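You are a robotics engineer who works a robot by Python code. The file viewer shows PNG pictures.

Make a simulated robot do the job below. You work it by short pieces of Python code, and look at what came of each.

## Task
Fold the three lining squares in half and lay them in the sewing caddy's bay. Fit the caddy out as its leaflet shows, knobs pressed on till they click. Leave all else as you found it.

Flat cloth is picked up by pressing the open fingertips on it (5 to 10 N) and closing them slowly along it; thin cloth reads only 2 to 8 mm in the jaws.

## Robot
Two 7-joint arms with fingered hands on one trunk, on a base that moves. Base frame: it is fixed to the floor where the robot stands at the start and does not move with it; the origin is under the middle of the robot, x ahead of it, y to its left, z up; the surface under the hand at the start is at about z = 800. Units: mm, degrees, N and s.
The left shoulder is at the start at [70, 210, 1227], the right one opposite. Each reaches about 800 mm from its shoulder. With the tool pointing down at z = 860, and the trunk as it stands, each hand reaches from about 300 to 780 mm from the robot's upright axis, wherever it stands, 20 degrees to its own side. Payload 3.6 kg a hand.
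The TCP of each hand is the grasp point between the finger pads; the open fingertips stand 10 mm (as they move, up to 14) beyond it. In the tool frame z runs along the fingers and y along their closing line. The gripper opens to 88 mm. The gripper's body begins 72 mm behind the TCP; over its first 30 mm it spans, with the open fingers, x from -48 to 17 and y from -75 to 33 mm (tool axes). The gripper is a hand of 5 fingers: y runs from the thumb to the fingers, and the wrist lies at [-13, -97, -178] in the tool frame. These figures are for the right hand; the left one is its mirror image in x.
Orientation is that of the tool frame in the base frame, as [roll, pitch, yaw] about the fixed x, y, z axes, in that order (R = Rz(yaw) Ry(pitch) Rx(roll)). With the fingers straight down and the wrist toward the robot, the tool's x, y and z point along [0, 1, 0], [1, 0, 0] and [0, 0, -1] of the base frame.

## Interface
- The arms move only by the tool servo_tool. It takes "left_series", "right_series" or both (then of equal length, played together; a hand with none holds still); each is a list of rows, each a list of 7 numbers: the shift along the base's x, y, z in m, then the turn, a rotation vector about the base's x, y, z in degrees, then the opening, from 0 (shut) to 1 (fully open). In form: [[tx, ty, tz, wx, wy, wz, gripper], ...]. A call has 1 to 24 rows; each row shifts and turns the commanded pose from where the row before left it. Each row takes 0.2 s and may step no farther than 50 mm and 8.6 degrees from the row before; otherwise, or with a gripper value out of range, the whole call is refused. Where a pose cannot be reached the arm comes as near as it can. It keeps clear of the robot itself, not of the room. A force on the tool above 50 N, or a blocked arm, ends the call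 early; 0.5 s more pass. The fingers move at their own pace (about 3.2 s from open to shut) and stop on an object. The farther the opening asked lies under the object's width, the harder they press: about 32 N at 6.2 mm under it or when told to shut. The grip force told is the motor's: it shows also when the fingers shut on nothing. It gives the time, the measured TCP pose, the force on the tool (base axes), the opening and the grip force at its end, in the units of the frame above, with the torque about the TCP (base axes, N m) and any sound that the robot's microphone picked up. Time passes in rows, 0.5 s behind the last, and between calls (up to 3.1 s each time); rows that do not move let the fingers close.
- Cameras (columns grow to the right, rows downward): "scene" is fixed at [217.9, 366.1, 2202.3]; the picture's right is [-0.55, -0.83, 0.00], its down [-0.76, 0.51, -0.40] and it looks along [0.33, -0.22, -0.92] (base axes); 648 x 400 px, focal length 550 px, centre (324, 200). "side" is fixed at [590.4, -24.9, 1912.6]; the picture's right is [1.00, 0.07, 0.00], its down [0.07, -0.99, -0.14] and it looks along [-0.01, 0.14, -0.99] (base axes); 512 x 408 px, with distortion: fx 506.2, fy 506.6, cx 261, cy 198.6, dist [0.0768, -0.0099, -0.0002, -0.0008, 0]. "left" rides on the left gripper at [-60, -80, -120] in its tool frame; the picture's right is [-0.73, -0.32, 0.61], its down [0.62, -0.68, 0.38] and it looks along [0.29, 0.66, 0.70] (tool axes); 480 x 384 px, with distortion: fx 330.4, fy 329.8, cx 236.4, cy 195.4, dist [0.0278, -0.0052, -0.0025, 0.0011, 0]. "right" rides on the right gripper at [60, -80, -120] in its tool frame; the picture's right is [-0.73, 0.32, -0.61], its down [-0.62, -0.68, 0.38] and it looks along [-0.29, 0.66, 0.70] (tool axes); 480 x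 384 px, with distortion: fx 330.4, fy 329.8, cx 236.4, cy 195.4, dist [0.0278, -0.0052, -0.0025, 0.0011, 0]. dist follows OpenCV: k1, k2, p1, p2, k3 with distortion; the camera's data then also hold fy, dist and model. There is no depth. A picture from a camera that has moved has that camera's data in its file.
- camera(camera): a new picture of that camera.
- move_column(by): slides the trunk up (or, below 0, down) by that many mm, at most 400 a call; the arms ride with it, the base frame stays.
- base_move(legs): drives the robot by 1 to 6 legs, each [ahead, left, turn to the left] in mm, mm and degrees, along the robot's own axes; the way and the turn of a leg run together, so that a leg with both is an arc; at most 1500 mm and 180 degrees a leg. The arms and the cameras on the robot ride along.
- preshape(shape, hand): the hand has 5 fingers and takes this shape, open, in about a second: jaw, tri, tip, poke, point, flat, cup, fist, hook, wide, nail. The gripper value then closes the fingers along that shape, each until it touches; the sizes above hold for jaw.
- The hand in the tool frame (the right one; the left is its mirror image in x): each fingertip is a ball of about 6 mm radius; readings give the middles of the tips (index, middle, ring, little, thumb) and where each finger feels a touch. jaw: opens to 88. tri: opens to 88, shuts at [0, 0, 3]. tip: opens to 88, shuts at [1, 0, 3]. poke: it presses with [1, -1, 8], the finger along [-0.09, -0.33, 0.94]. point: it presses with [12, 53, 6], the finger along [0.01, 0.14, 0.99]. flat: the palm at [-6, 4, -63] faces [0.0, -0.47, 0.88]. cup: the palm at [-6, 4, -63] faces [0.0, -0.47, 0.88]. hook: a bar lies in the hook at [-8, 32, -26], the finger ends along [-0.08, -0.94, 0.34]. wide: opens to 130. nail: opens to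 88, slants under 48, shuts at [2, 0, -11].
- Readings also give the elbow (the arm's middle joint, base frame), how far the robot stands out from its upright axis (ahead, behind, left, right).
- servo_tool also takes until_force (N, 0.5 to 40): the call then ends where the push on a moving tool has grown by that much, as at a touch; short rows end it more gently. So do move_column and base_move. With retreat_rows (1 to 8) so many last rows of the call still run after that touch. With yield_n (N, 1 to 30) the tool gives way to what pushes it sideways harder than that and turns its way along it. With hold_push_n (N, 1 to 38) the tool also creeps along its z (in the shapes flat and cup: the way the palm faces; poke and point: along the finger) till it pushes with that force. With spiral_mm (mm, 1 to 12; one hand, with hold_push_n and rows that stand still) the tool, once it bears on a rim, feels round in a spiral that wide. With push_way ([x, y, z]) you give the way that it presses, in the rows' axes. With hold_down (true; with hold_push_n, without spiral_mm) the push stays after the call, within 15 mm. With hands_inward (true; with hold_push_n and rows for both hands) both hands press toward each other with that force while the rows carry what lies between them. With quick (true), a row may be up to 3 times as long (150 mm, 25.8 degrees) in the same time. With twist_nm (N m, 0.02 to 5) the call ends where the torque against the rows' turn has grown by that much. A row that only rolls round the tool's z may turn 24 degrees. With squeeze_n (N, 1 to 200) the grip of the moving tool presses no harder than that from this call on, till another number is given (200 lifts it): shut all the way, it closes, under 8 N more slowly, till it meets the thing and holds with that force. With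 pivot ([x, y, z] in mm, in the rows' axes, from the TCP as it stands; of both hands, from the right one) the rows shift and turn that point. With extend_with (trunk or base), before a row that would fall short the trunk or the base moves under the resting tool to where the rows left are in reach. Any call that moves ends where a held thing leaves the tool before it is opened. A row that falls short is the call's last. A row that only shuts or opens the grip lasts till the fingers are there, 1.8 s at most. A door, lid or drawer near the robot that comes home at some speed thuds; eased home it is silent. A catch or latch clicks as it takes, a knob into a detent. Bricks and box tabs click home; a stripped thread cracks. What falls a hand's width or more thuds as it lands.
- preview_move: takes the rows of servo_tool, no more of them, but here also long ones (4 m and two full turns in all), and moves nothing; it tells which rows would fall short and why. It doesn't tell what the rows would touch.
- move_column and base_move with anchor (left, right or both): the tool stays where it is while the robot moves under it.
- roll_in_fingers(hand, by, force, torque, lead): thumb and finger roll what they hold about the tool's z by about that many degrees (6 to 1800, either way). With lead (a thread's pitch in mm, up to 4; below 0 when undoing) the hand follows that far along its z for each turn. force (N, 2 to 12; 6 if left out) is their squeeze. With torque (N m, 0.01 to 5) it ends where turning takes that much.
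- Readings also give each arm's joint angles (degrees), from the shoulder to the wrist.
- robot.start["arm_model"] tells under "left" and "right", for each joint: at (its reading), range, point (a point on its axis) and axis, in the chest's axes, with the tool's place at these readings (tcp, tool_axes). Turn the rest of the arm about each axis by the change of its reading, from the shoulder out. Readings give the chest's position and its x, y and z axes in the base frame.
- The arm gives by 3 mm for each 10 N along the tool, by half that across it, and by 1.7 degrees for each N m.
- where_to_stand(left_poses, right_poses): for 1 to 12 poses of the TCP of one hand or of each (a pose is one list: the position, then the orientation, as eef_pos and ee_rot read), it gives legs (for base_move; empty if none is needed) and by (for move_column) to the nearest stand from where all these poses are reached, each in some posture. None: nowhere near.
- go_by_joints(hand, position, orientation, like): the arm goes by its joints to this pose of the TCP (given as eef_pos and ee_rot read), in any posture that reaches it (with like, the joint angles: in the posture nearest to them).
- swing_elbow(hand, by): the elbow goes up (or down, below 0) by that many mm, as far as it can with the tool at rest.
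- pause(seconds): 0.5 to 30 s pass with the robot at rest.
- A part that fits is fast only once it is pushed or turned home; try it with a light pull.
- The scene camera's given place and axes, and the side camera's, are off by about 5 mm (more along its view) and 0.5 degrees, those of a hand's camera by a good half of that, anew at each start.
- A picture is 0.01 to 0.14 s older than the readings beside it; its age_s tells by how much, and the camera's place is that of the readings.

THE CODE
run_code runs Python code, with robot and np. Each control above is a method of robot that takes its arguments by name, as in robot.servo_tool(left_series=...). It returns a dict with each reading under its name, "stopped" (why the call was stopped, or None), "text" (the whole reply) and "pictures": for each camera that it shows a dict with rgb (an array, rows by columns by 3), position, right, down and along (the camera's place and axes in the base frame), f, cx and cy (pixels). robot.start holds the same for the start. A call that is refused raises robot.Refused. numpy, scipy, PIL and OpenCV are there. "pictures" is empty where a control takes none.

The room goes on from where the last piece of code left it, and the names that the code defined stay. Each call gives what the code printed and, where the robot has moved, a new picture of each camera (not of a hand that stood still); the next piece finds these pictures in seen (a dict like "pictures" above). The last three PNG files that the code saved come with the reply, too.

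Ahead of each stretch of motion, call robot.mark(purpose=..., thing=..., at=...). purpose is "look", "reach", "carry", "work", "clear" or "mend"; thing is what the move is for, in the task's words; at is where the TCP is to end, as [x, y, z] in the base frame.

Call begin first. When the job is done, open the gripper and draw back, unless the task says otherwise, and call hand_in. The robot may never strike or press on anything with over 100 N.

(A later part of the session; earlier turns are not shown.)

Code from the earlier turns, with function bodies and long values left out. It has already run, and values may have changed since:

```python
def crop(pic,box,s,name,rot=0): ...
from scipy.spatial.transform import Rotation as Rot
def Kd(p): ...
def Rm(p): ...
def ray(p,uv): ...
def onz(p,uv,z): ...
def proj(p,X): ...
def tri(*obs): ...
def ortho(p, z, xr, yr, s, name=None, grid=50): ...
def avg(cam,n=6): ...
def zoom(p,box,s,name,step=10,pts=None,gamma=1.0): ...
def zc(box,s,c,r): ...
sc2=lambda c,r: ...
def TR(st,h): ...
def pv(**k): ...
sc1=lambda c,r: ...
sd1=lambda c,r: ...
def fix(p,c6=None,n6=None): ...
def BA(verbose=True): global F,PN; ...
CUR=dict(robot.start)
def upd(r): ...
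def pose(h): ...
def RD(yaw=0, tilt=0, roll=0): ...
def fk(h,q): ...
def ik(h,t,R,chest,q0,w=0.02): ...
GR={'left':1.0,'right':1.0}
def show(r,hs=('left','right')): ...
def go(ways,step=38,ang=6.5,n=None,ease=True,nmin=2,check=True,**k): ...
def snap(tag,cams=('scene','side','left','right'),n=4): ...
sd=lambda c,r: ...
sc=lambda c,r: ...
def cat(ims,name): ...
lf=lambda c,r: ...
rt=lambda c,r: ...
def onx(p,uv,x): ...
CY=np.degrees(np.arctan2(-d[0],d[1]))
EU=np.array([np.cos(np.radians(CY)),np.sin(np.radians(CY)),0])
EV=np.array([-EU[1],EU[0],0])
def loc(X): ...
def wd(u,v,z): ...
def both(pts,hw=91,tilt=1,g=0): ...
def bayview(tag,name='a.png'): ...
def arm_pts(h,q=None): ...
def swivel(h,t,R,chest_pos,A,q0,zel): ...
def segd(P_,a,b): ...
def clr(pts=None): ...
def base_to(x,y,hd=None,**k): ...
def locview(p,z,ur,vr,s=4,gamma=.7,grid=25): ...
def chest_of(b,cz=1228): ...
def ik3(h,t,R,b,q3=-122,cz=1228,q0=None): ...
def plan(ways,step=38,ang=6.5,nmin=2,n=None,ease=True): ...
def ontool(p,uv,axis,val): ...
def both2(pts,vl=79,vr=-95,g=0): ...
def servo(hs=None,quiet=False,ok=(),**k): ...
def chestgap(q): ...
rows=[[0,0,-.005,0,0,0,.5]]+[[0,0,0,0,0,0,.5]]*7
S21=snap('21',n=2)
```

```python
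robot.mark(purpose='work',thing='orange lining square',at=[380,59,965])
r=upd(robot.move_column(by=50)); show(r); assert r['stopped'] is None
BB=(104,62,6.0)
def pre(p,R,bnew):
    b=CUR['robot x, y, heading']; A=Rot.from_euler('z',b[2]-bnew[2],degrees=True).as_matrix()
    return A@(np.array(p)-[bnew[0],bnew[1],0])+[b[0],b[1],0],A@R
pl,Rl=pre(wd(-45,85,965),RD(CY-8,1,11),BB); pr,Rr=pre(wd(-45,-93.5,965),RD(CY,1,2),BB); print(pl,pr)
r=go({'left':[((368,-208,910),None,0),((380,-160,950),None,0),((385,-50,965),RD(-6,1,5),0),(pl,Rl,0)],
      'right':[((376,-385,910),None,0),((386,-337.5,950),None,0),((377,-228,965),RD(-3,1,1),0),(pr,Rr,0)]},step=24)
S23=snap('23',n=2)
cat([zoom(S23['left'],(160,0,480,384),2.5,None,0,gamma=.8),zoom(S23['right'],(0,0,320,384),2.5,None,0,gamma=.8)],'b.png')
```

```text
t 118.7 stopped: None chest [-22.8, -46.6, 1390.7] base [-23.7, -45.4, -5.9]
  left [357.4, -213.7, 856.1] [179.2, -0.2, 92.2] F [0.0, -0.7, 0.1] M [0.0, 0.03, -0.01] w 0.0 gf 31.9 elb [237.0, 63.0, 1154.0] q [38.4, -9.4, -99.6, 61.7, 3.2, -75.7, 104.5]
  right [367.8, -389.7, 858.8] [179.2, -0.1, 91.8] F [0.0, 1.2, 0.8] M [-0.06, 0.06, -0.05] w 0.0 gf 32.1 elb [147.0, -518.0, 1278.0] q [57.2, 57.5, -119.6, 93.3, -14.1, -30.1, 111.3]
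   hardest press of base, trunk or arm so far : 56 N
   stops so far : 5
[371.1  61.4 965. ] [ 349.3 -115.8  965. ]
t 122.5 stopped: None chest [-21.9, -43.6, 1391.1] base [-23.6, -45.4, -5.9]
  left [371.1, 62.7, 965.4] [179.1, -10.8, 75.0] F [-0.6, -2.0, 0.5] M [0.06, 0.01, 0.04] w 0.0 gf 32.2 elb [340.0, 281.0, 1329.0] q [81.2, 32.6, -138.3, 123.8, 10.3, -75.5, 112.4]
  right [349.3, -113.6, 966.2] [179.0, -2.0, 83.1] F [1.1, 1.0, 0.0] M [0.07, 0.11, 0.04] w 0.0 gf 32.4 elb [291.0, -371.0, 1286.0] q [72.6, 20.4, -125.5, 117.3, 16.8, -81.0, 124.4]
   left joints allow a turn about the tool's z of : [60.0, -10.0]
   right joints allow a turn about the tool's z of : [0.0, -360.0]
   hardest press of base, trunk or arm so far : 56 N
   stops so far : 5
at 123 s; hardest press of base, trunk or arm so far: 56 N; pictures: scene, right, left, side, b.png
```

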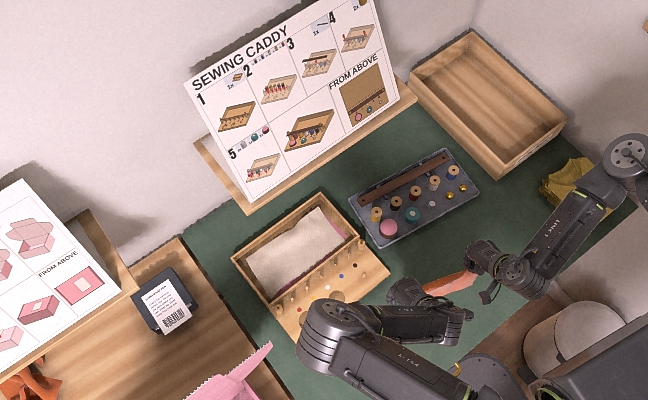

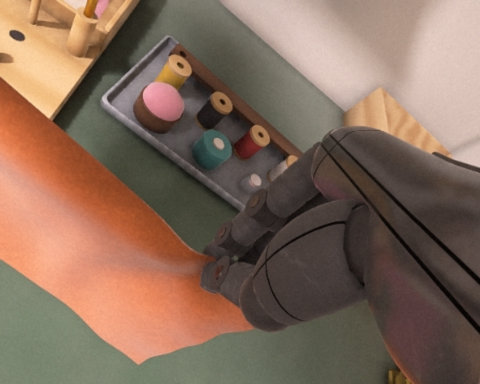

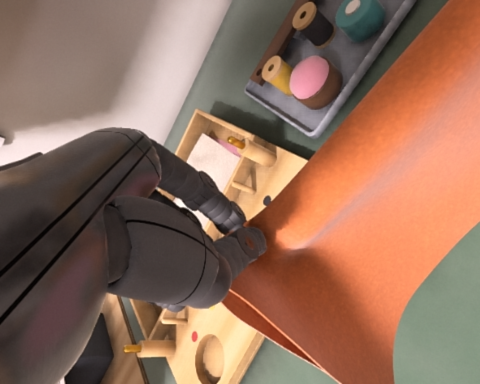

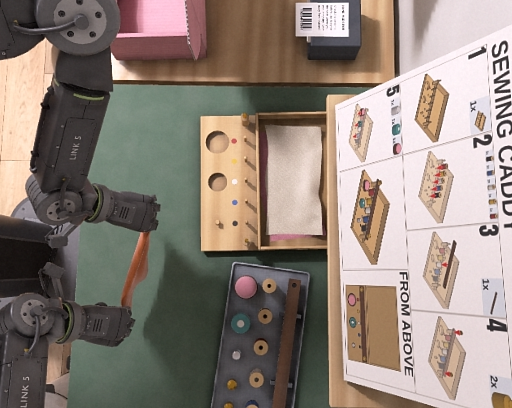

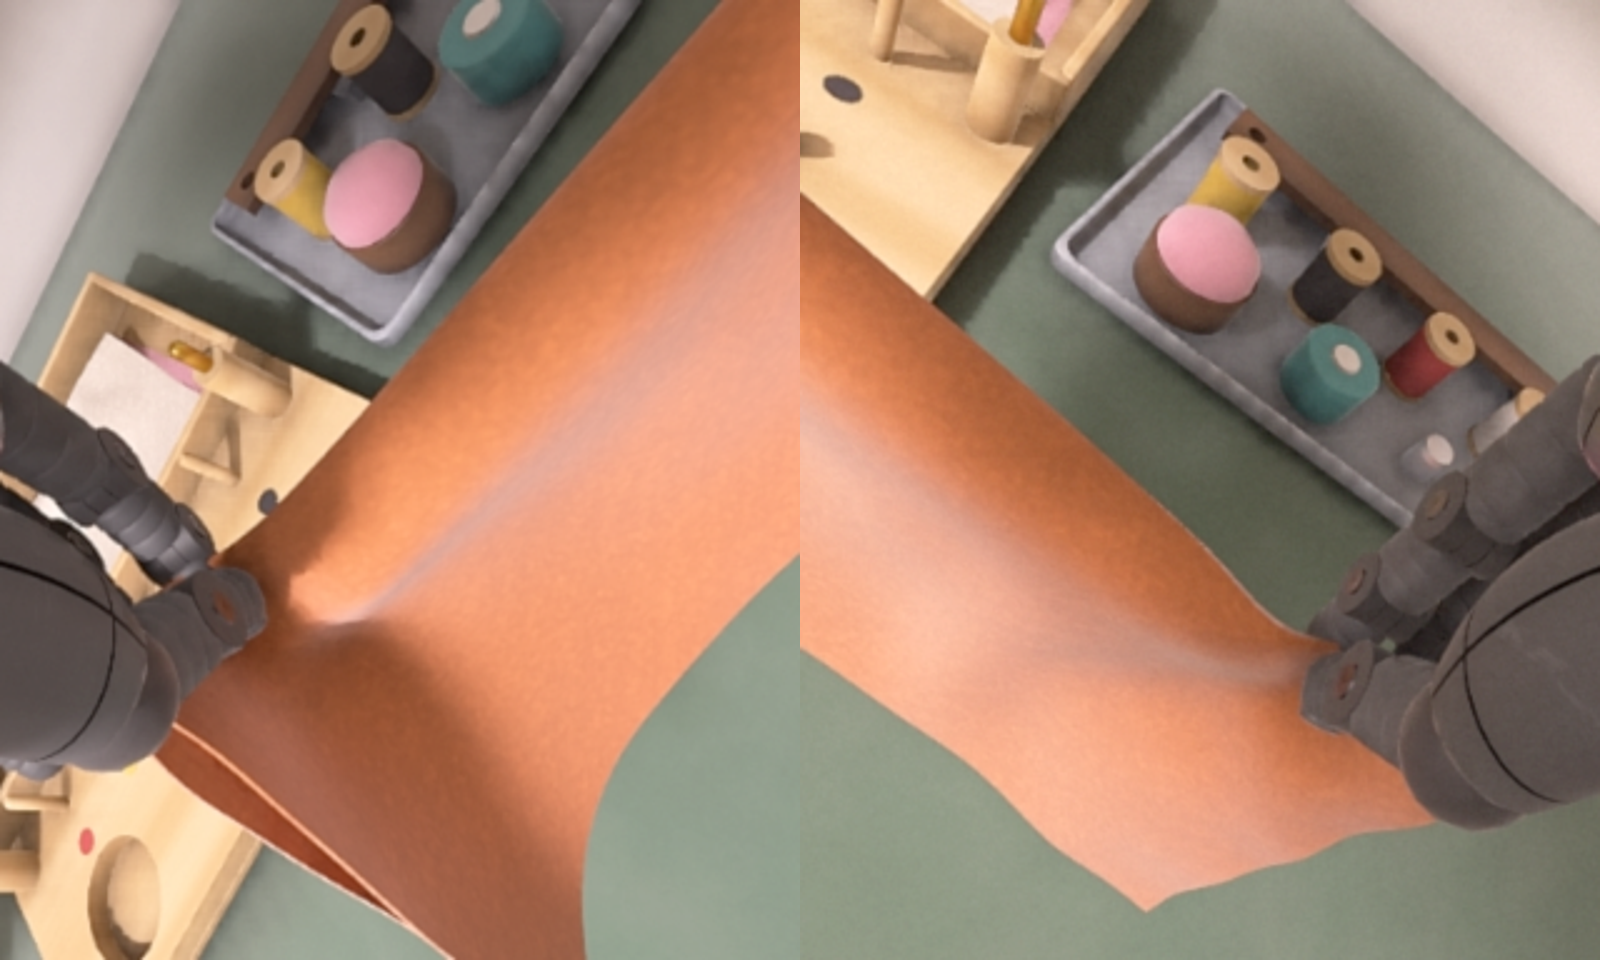

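```python
robot.mark(purpose='carry',thing='orange lining square',at=wd(172,85,841).tolist())
r=base_to(100,62,6.0); print('clearance',clr(),loc(pose('left')[0]),loc(pose('right')[0]))
assert r['stopped'] is None
b=CUR['robot x, y, heading']
pts=[(0,940,-16,14,3),(45,926,-14,14,4),(85,908,-8,14,5),(118,886,-4,13,5)]
print([float(clr(ik3('left',wd(p[0],85,p[1]),RD(CY+p[2],1,p[3]),b,-120,1390)[2])) for p in pts])
r=go(both2(pts[:3],85,-93),step=20); print('clearance',clr())
S24=snap('24',('left','right'),2)
cat([zoom(S24['left'],(160,0,480,384),2.5,None,0,gamma=.8),zoom(S24['right'],(0,0,320,384),2.5,None,0,gamma=.8)],'b.png')
```

```text
t 125.0 stopped: None chest [99.0, 63.5, 1391.2] base [94.9, 61.9, 6.1]
  left [462.4, 248.2, 966.1] [179.0, -10.9, 86.8] F [0.0, -1.3, 0.0] M [-0.02, 0.03, -0.03] w 0.0 gf 31.7 elb [388.0, 456.0, 1329.0] q [81.2, 32.6, -138.2, 123.8, 10.3, -75.6, 112.4]
  right [477.1, 71.0, 966.3] [179.1, -2.0, 95.0] F [0.4, 1.5, 0.4] M [-0.03, 0.1, -0.03] w 0.0 gf 32.4 elb [473.0, -192.0, 1286.0] q [72.5, 20.4, -125.5, 117.3, 16.8, -80.9, 124.4]
   hardest press of base, trunk or arm so far : 56 N
   stops so far : 5
clearance 134.0 [-50.8  85.8 966.1] [-51.3 -92.  966.3]
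[108.0, 95.0, 96.0, 98.0]
t 128.6 stopped: None chest [100.3, 64.4, 1390.3] base [94.9, 61.9, 6.1]
  left [598.4, 258.2, 907.6] [178.9, -14.1, 87.1] F [-0.7, -1.6, 0.8] M [-0.02, 0.0, -0.01] w 0.0 gf 32.2 elb [388.0, 427.0, 1274.0] q [68.9, 27.5, -120.8, 88.6, 17.1, -57.2, 91.2]
  right [613.6, 81.6, 908.0] [179.1, -4.8, 94.9] F [0.2, 1.8, -0.4] M [-0.04, 0.02, -0.03] w 0.0 gf 31.9 elb [471.0, -174.0, 1274.0] q [70.2, 16.9, -123.1, 84.2, 20.9, -52.1, 114.9]
   left joints allow a turn about the tool's z of : [50.0, -30.0]
   right joints allow a turn about the tool's z of : [100.0, -120.0]
   hardest press of base, trunk or arm so far : 56 N
   stops so far : 5
clearance 97.0
at 129 s; hardest press of base, trunk or arm so far: 56 N; pictures: scene, right, left, side, b.png
```

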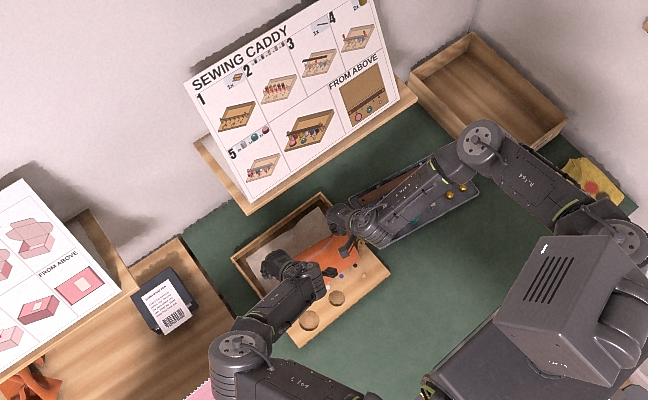

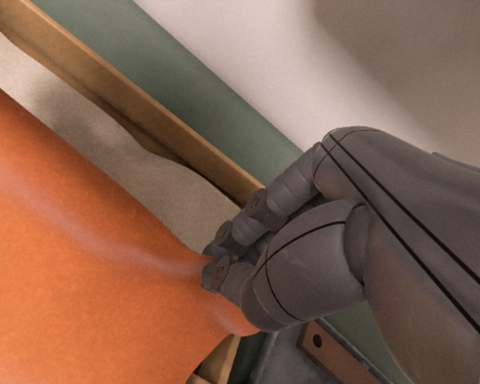

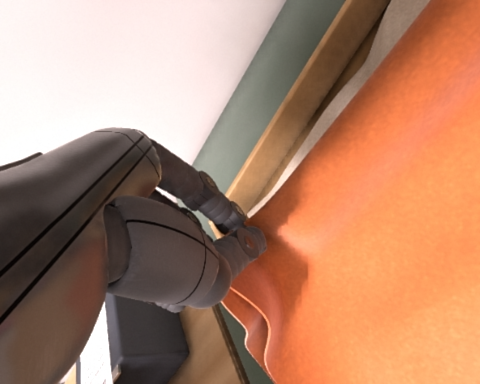

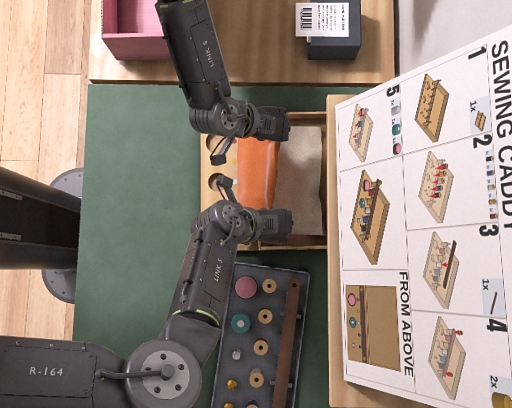

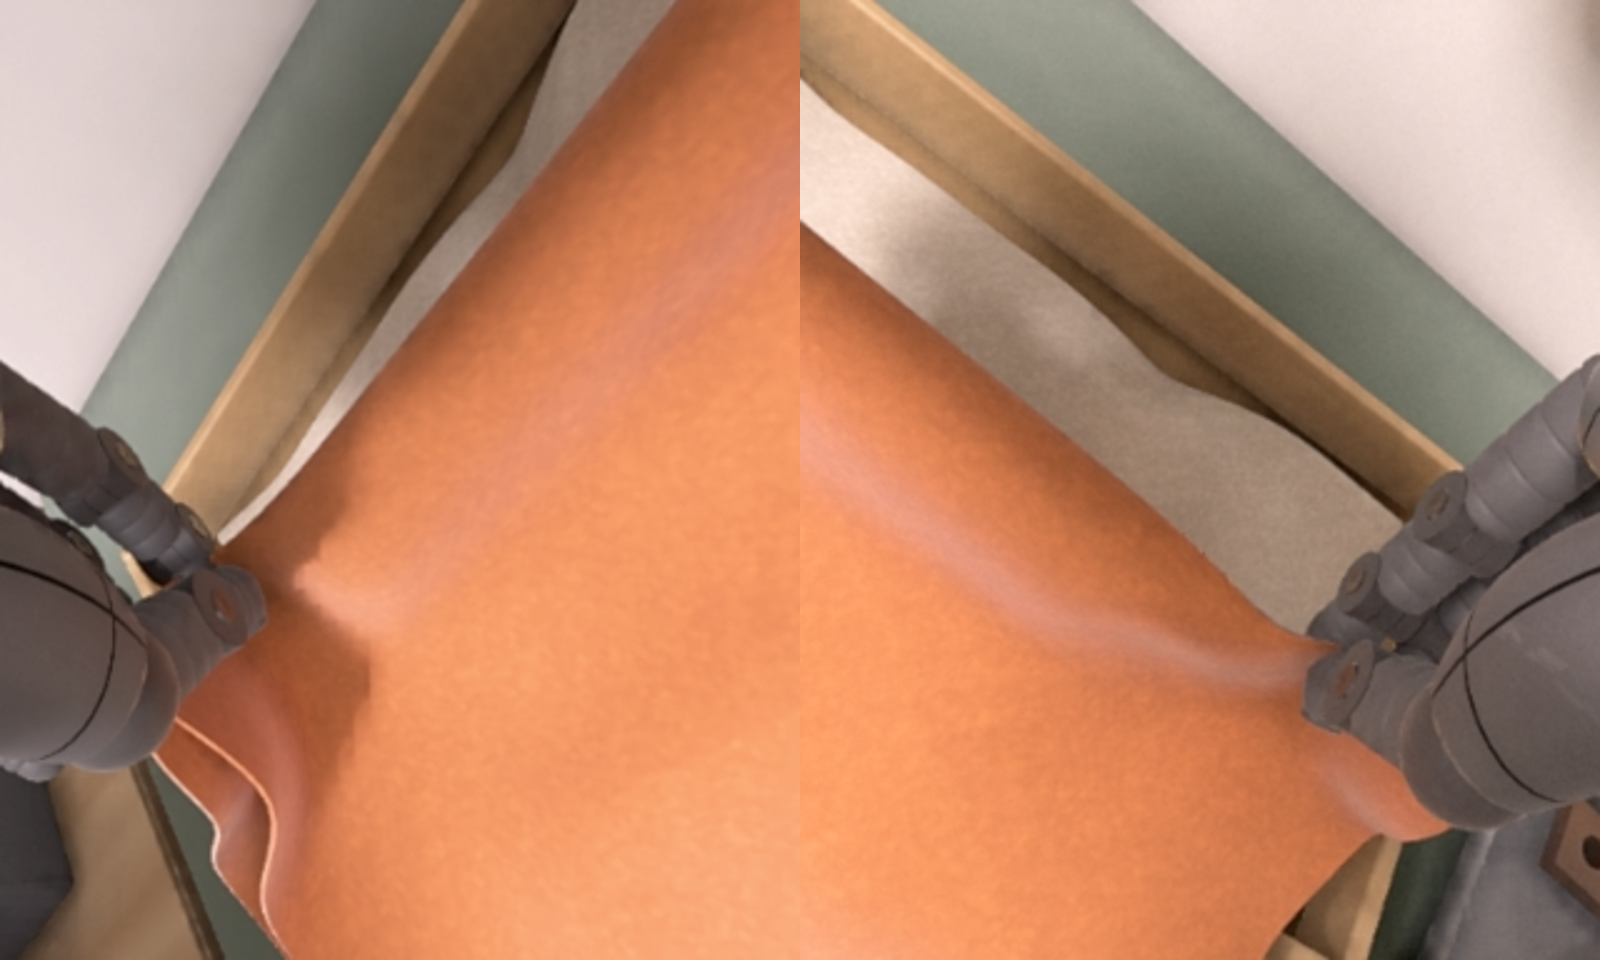

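```python
pts=[(120,886,-2,13,5),(150,865,3,12,5),(172,849,4,11,4),(175,843,4,11,4),(171,840,4,11,4)]
cl=[float(clr(ik3('left',wd(p[0],85,p[1]),RD(CY+p[2],1,p[3]),b,-116,1390)[2])) for p in pts]; print(cl)
assert min(cl)>88
robot.mark(purpose='carry',thing='orange lining square',at=wd(171,85,840).tolist())
r=go(both2(pts,85,-93),step=16); print('clearance',clr())
S25=bayview('25'); S25.update(snap('25',('left','right'),2))
cat([zoom(S25['left'],(160,0,480,384),2.5,None,0,gamma=.8),zoom(S25['right'],(0,0,320,384),2.5,None,0,gamma=.8)],'b.png')
```

```text
[95.0, 98.0, 95.0, 94.0, 92.0]
t 130.9 stopped: None chest [100.5, 64.3, 1391.8] base [94.9, 61.9, 6.1]
  left [684.4, 266.0, 839.4] [179.2, -11.0, 98.9] F [-0.2, -3.1, 1.0] M [-0.03, 0.06, -0.03] w 0.0 gf 32.2 elb [392.0, 321.0, 1216.0] q [57.4, 7.5, -115.5, 39.1, 31.1, -38.0, 83.2]
  right [699.9, 89.1, 838.9] [179.0, -4.3, 94.9] F [0.2, 3.2, 0.9] M [-0.03, 0.08, -0.03] w 0.0 gf 31.9 elb [432.0, -85.0, 1210.0] q [56.2, 0.0, -116.7, 33.3, 34.2, -26.8, 90.9]
   left joints allow a turn about the tool's z of : [30.0, -20.0]
   right joints allow a turn about the tool's z of : [20.0, -20.0]
   hardest press of base, trunk or arm so far : 56 N
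   stops so far : 5
clearance 91.0
at 131 s; hardest press of base, trunk or arm so far: 56 N; pictures: scene, right, left, side, a.png, b.png
```

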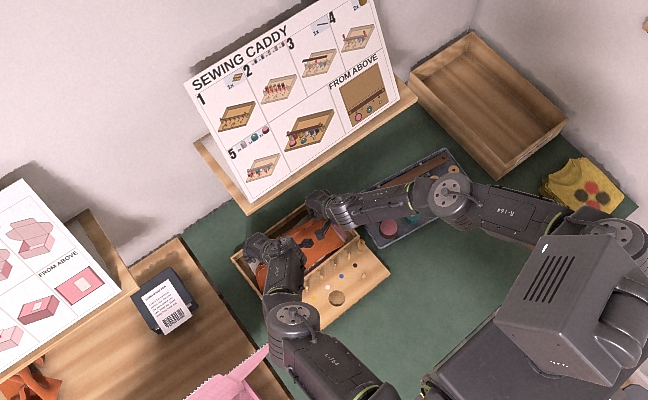

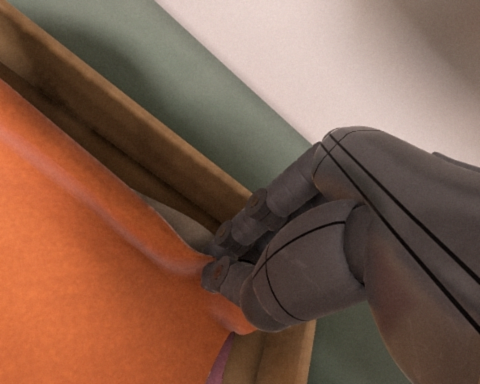

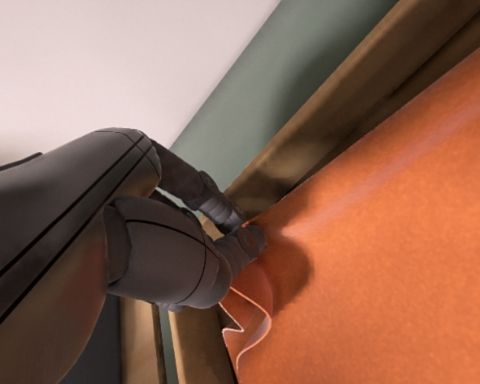

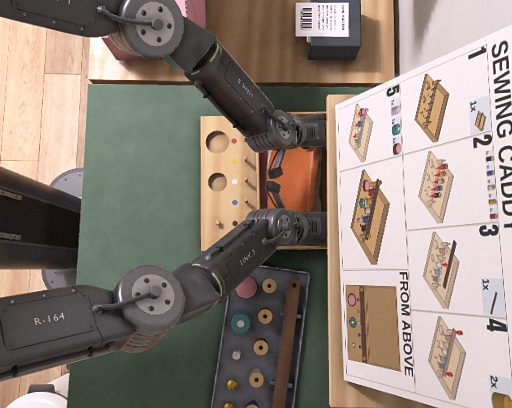

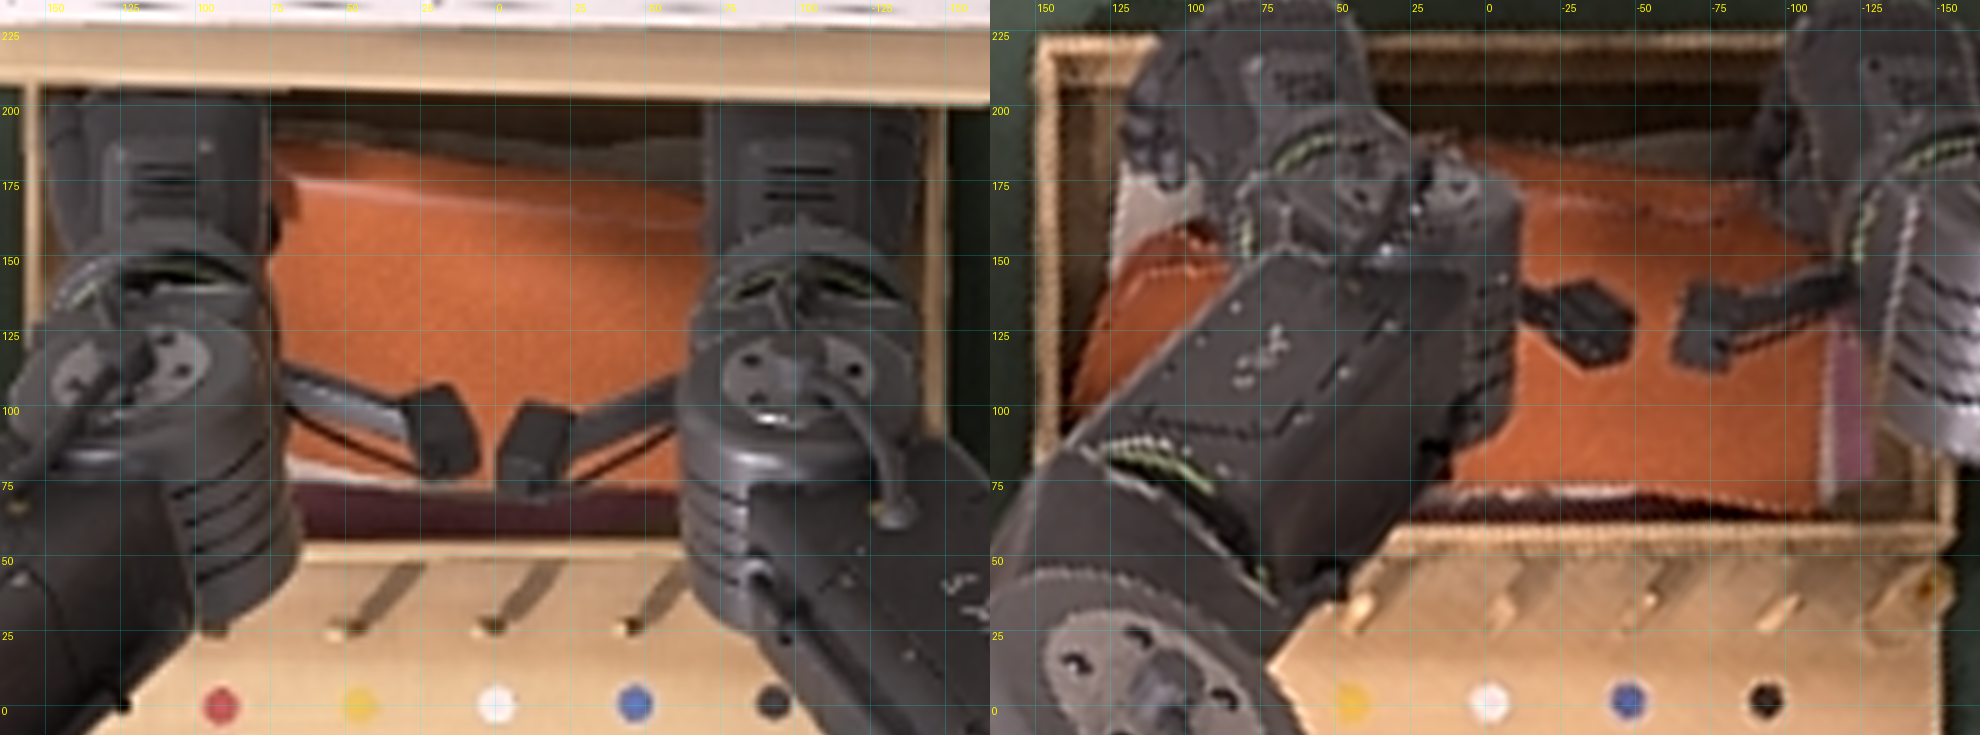

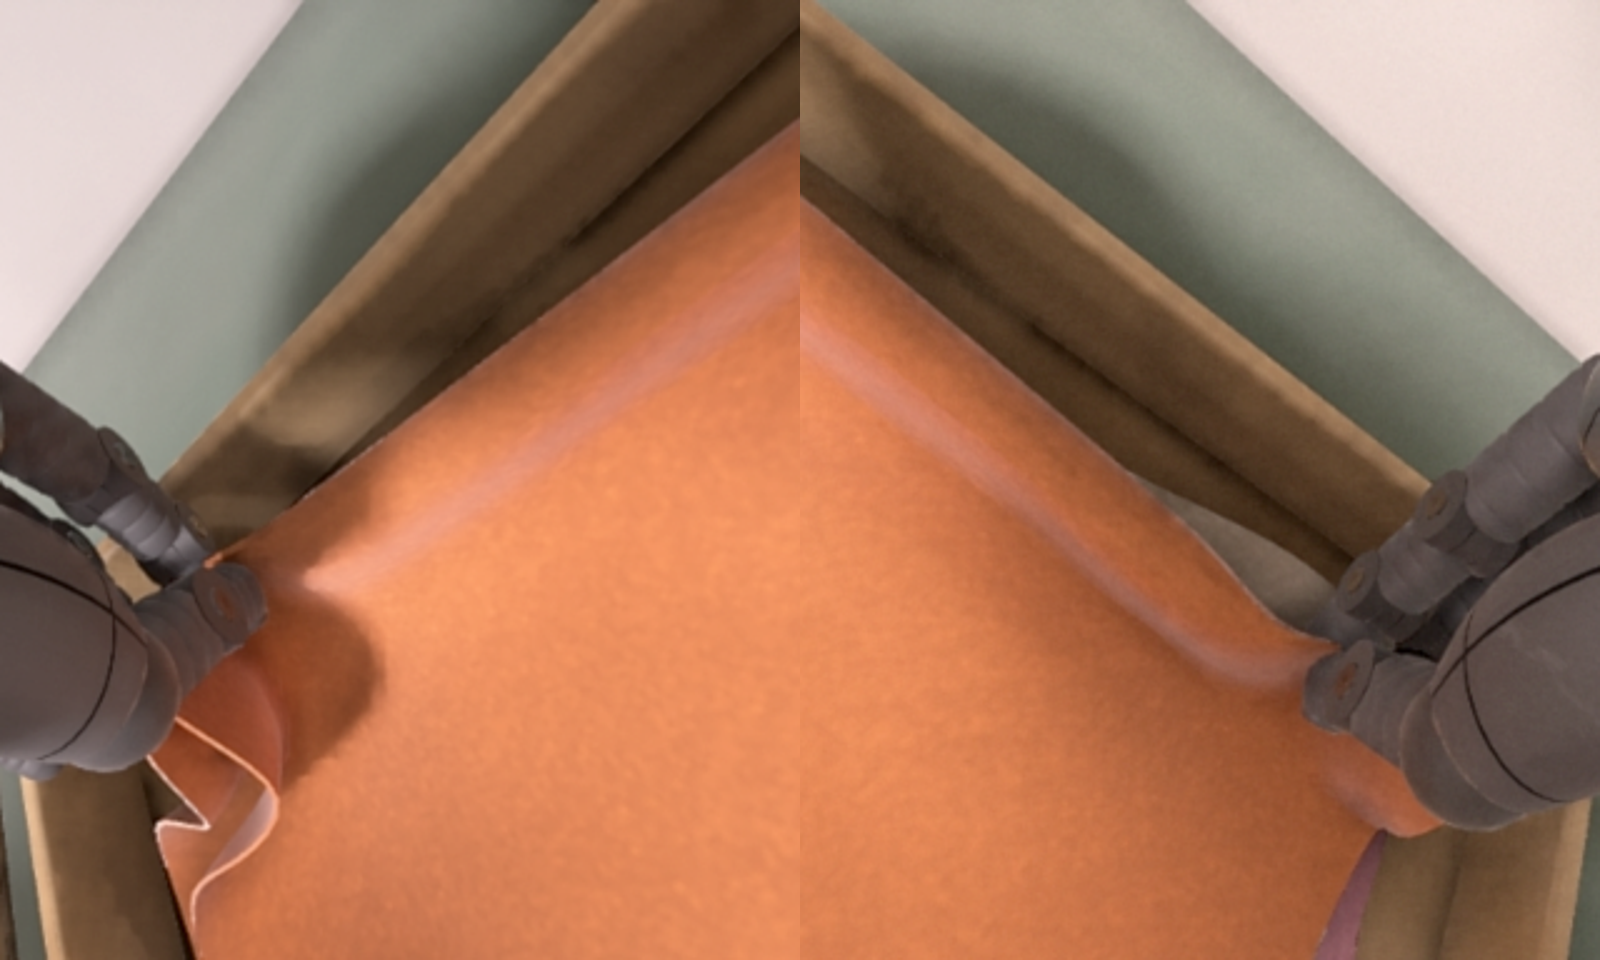

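```python
robot.mark(purpose='clear',thing='orange lining square',at=[590,-170,1010])
d=-3*EU/1000
rows=[[*d,0,0,0,.22],[0,0,0,0,0,0,.22],[0,0,0,0,0,0,.22]]
r=servo(left_series=rows,right_series=rows,quiet=True); print(r['stopped'],CUR['left_gripper_width'],CUR['right_gripper_width'])
r=go({'left':[(wd(172,84,872),None,.22),(wd(135,50,935),RD(CY+4,1,6),.22),((470,195,990),RD(5,1),.22),((335,265,990),RD(5,1),.22)],
      'right':[(wd(172,-95,872),None,.22),(wd(135,-150,935),RD(CY,1,0),.55),((600,-90,990),RD(0,0),.55),((585,-172,1015),RD(-4,0),.55)]},step=34); print('clearance',clr())
S26=bayview('26')
```

```text
None 18.9 20.3
t 138.2 stopped: None chest [97.8, 63.1, 1392.1] base [94.9, 61.9, 6.1]
  left [334.6, 264.4, 989.7] [178.9, 0.1, 94.9] F [0.3, -0.4, -0.2] M [0.06, 0.02, 0.04] w 18.9 gf 0.1 elb [4.0, 452.0, 1178.0] q [-35.1, 39.8, -26.9, 143.4, -16.4, -66.8, 50.1]
  right [584.0, -172.2, 1014.9] [179.9, 0.0, 86.1] F [0.3, 0.1, 0.2] M [-0.02, 0.06, 0.0] w 47.7 gf 0.0 elb [363.0, -389.0, 1355.0] q [81.5, 65.4, -120.8, 117.8, 21.4, -53.8, 96.0]
   left joints allow a turn about the tool's z of : [270.0, -50.0]
   right joints allow a turn about the tool's z of : [100.0, -40.0]
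   hardest press of base, trunk or arm so far : 56 N
   stops so far : 5
clearance 204.0
at 138 s; hardest press of base, trunk or arm so far: 56 N; pictures: scene, right, left, side, a.png
```

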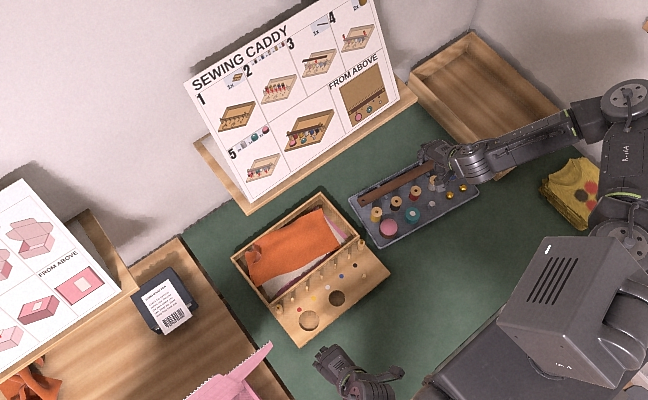

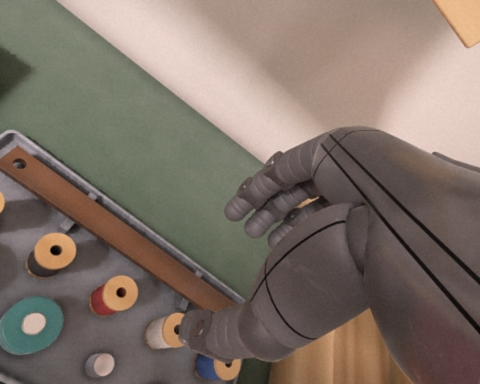

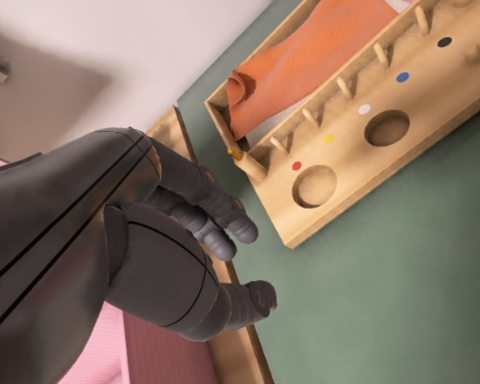

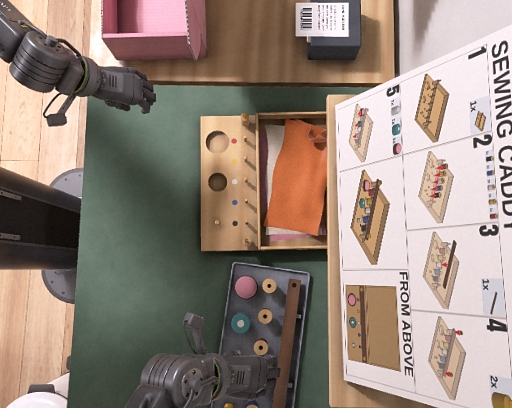

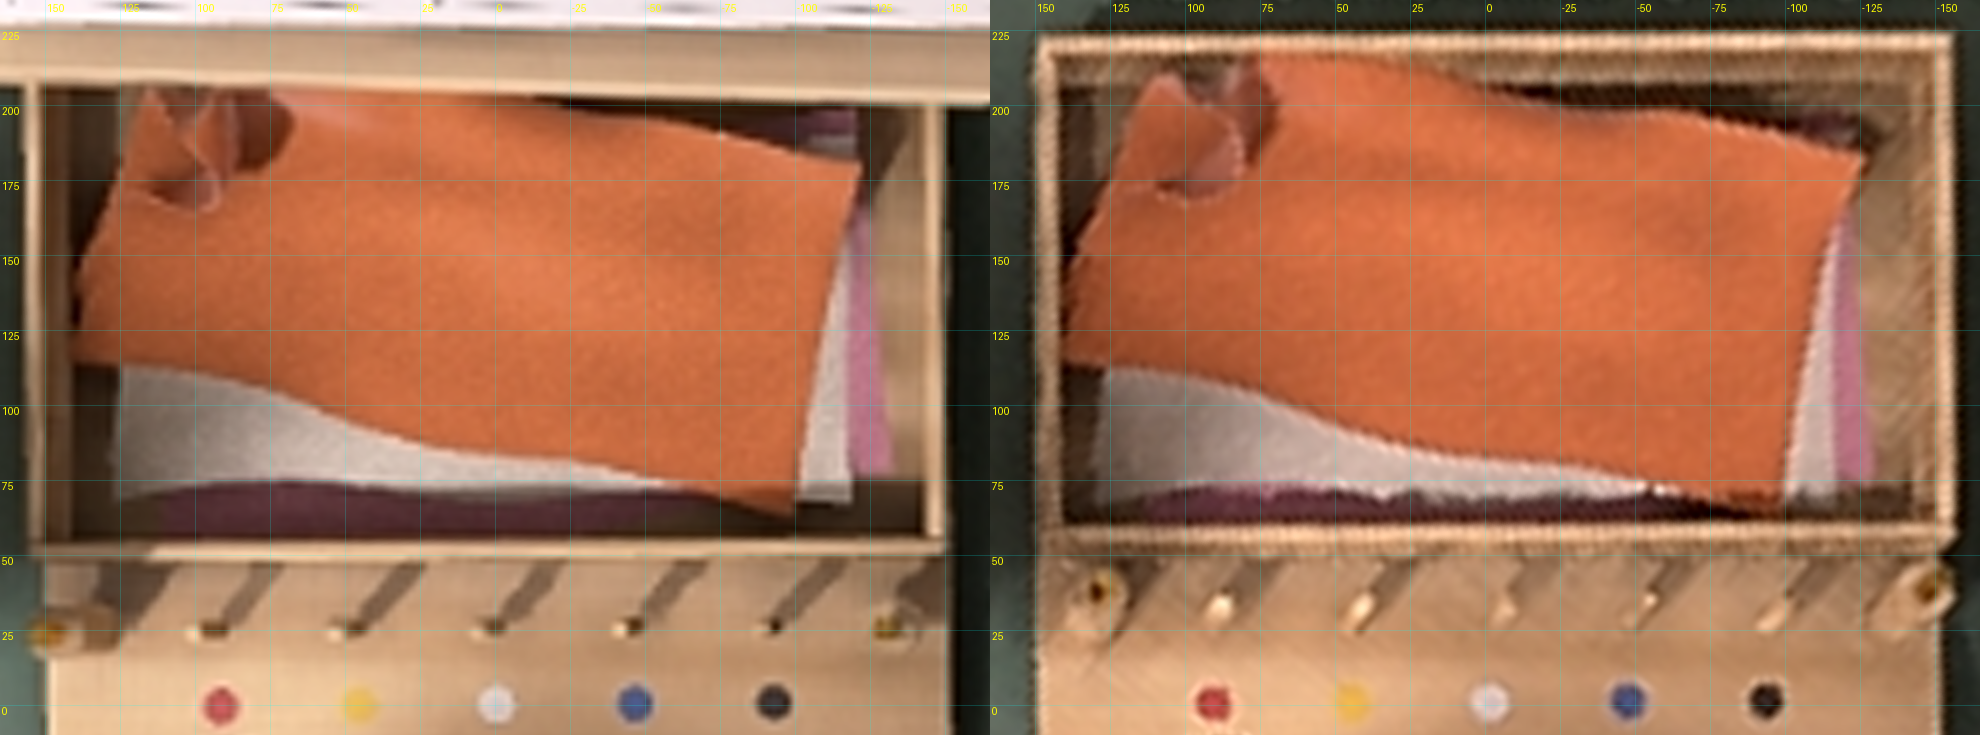

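```python
S26.update(snap('26',('left','right','scene','side'),6))
cat([zoom(S26['left'],(195,20,345,170),6,None,10,gamma=.8),zoom(S26['scene'],(230,215,300,290),12,None,10,gamma=.8)],'a.png')
zoom(S26['side'],(270,105,335,175),12,'b.png',10,gamma=.8)
```

```text
at 138 s; hardest press of base, trunk or arm so far: 56 N; pictures: a.png, b.png
```

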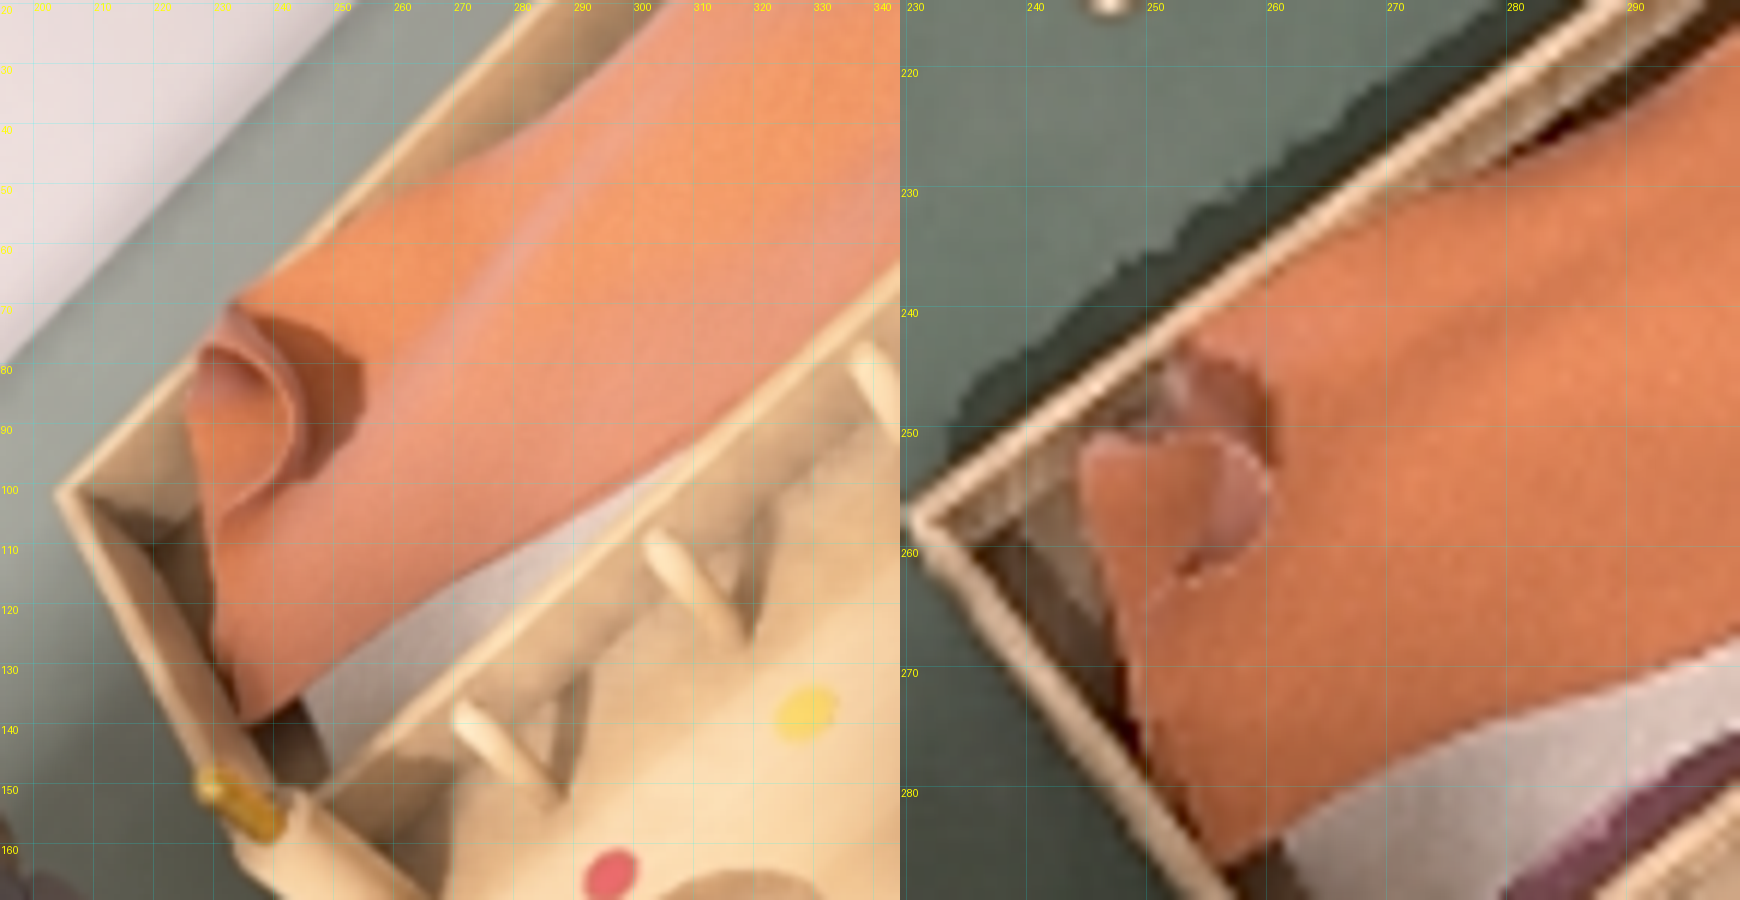

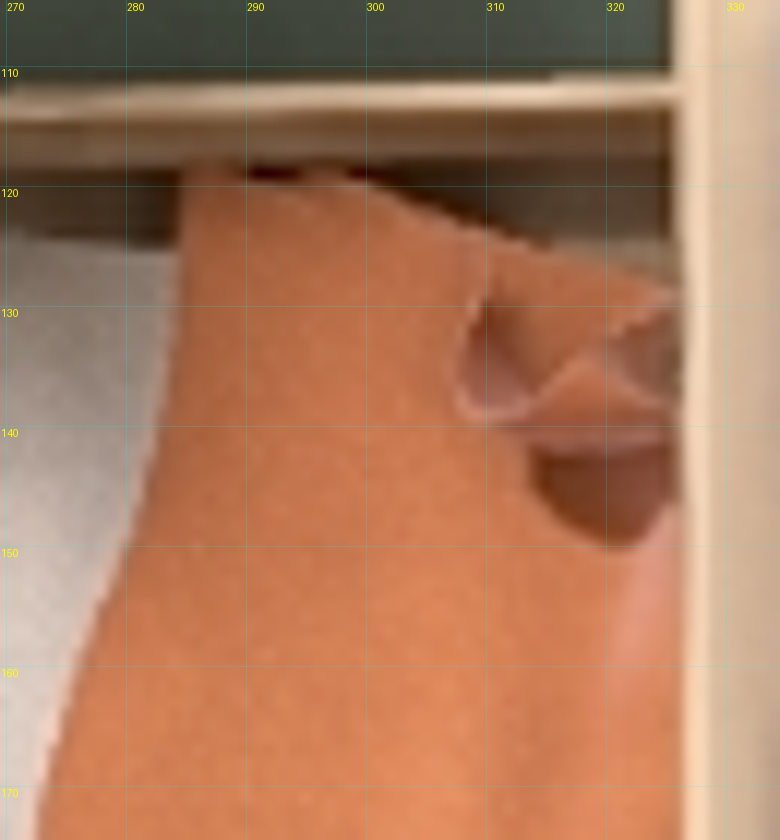

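```python
robot.mark(purpose='mend',thing='orange lining square',at=wd(122,134,825).tolist())
r=upd(robot.move_column(by=-115)); show(r); assert r['stopped'] is None
S27=snap('27',('right','left'),3)
r=upd(robot.preshape(shape='poke',hand='right')); show(r,('right',)); print(CUR['right_fingertips'])
S28=snap('28',('right',),2)
b=CUR['robot x, y, heading']; cz=CUR['chest position'][2]
TIP=np.array([1,-1,8.])
for yw,tl,rl in((45,22,5),(60,24,0),(70,24,0),(60,20,5)):
    R=RD(CY+yw,tl,rl); fd=R@np.array([-.09,-.33,.94])
    tips=(np.array(CUR['right_fingertips'])-TIP)@R.T
    q,e,pts=ik3('right',wd(122,134,811)-R@TIP,R,b,-115,cz)
    print(yw,tl,rl,'finger uvz',np.round([fd@EU,fd@EV,fd[2]],2).tolist(),'tips',np.c_[tips@EU,tips@EV,tips[:,2]].round(0).tolist(),q.round(0),round(e,1))
```

```text
t 140.4 stopped: None chest [97.4, 63.1, 1276.7] base [94.9, 61.9, 6.1]
  left [334.3, 264.7, 874.8] [178.8, 0.1, 94.9] F [0.2, 0.4, 0.4] M [-0.03, 0.06, -0.02] w 18.9 gf 0.0 elb [5.0, 454.0, 1063.0] q [-35.0, 40.1, -27.0, 143.5, -16.3, -67.0, 50.4]
  right [584.3, -172.1, 900.7] [179.9, 0.0, 86.2] F [1.3, 0.4, 0.5] M [-0.05, 0.18, 0.01] w 47.7 gf 0.1 elb [364.0, -389.0, 1241.0] q [82.2, 65.3, -121.5, 117.8, 21.6, -53.7, 96.2]
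   hardest press of base, trunk or arm so far : 56 N
   stops so far : 5
t 142.0 stopped: None chest [97.5, 63.1, 1276.7] base [94.9, 61.9, 6.1]
  right [584.4, -171.9, 900.4] [179.9, -0.1, 86.2] F [1.3, 0.5, 0.2] M [-0.06, 0.17, 0.0] w 0.0 gf 0.0 elb [364.0, -389.0, 1241.0] q [82.2, 65.3, -121.4, 117.7, 21.6, -53.7, 96.2]
   hardest press of base, trunk or arm so far : 56 N
   stops so far : 5
[[2.7, 4.2, 4.6], [-8.5, -2.8, -36.7], [-20.8, -6.4, -40.8], [-33.2, -7.9, -47.1], [8.6, 0.5, -33.6]]
45 22 5 finger uvz [0.03, 0.03, -1.0] tips [[2.0, 3.0, 5.0], [-4.0, -22.0, 40.0], [2.0, -34.0, 41.0], [8.0, -46.0, 45.0], [-13.0, -7.0, 40.0]] [  59.  -11. -115.   38.  -23.  -11.  118.] 0.0
60 24 0 finger uvz [0.12, 0.03, -0.99] tips [[0.0, 4.0, 5.0], [-2.0, -22.0, 40.0], [6.0, -32.0, 42.0], [15.0, -42.0, 48.0], [-14.0, -10.0, 39.0]] [  57.  -13. -115.   28.   31.   10.   52.] 0.0
70 24 0 finger uvz [0.11, 0.05, -0.99] tips [[-0.0, 4.0, 5.0], [2.0, -22.0, 40.0], [12.0, -31.0, 42.0], [22.0, -39.0, 48.0], [-12.0, -12.0, 39.0]] [  55.  -19. -115.   11.    7.   27.   70.] 6.9
60 20 5 finger uvz [0.01, 0.01, -1.0] tips [[1.0, 4.0, 5.0], [3.0, -21.0, 40.0], [11.0, -32.0, 42.0], [21.0, -41.0, 46.0], [-10.0, -9.0, 40.0]] [  56.  -20. -115.   11.   -1.   21.   88.] 0.2
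at 142 s; hardest press of base, trunk or arm so far: 56 N; pictures: scene, right, left, side
```

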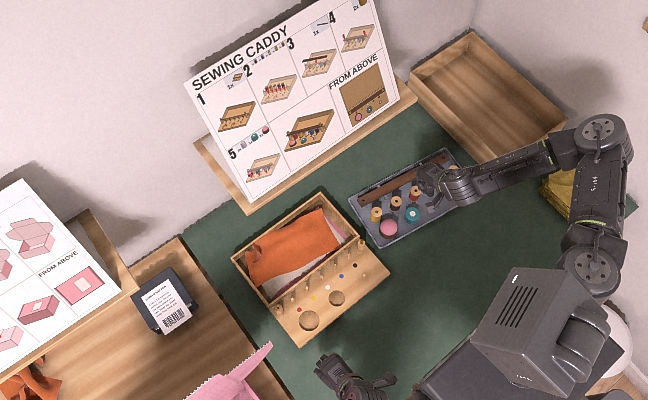

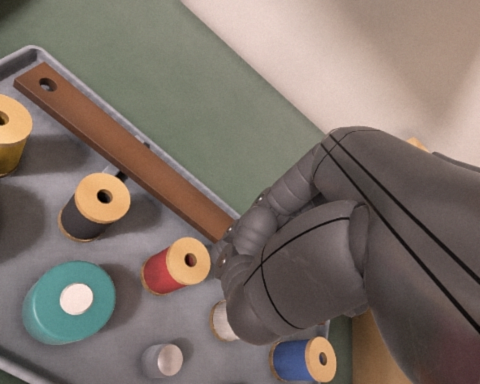

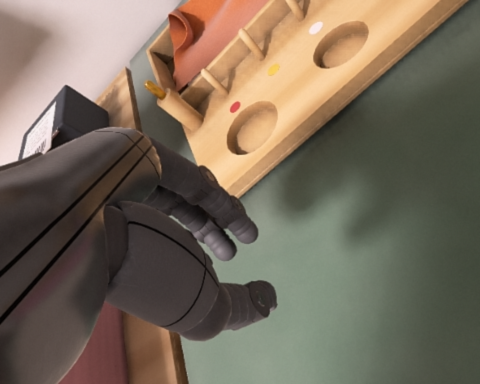

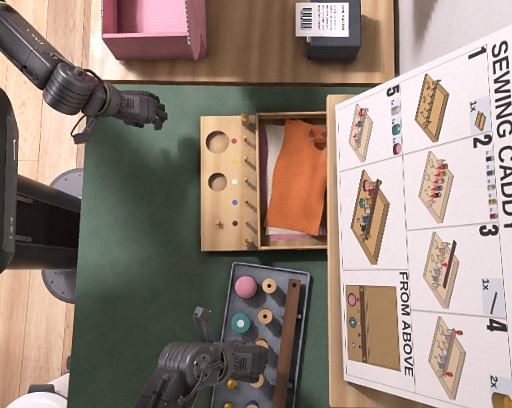

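```python
def chestgap(q,h='left'):
    p=fk(h,q)[2]*[1,1 if h=='left' else -1,1]; a,b_=p[1],p[3]
    return (a+(b_-a)*(150-a[1])/(b_[1]-a[1])).round(0) if b_[1]<150 else 'free'
TIP=np.array([2.7,4.2,4.6])
R=RD(CY+35,11,13); fd=R@np.array([-.09,-.33,.94]); print(np.round([fd@EU,fd@EV,fd[2]],2).tolist())
for u in (124,88):
    q,e,pts=ik3('right',wd(u,134.5,817)-R@TIP,R,b,-115,cz); print(q.round(0),round(e,1),chestgap(q,'right'),'cam',wd(u,134.5,817)-R@TIP+R@[60,-80,-120])
RP=R
robot.mark(purpose='mend',thing='orange lining square',at=(wd(124,134.5,835)-R@TIP).tolist())
GR['right']=0
r=go({'right':[((600,-60,935),RD(8,3,3),0),(wd(118,90,915),RD(CY+30,10,11),0),(wd(124,131,875)-R@TIP,R,0),(wd(124,134,850)-R@TIP,R,0)]})
S29=snap('29',('right','left','side','scene'),3)
t,R_=pose('right'); print(loc(t+R_@np.array(CUR['right_fingertips'][0])))
cat([locview(S29['right'],812,(40,220),(30,170),4),locview(S29['scene'],812,(40,220),(30,170),4),zoom(S29['left'],(120,0,280,160),4.5,None,0)],'a.png')
```

```text
[-0.2, 0.03, -0.98]
[  61.  -14. -115.   35.   44.  -12.   67.] 0.0 [223. 150. -94.] cam [530.3 267.9 933.4]
[  63.   -8. -115.   52.   20.  -21.   90.] 0.0 [ 299.  150. -132.] cam [494.4 264.8 933.4]
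t 146.3 stopped: None chest [98.0, 65.3, 1276.5] base [94.9, 61.9, 6.1]
  right [631.0, 305.6, 852.5] [169.0, -12.8, 129.6] F [-0.2, 0.9, 0.7] M [-0.12, 0.01, -0.01] w 0.0 gf 0.0 elb [448.0, -50.0, 1135.0] q [63.7, -6.0, -106.0, 51.6, 33.0, -22.4, 70.8]
   right joints allow a turn about the tool's z of : [50.0, -40.0]
   hardest press of base, trunk or arm so far : 56 N
   stops so far : 5
[122.1 131.9 850. ]
at 146 s; hardest press of base, trunk or arm so far: 56 N; pictures: scene, right, side, a.png
```

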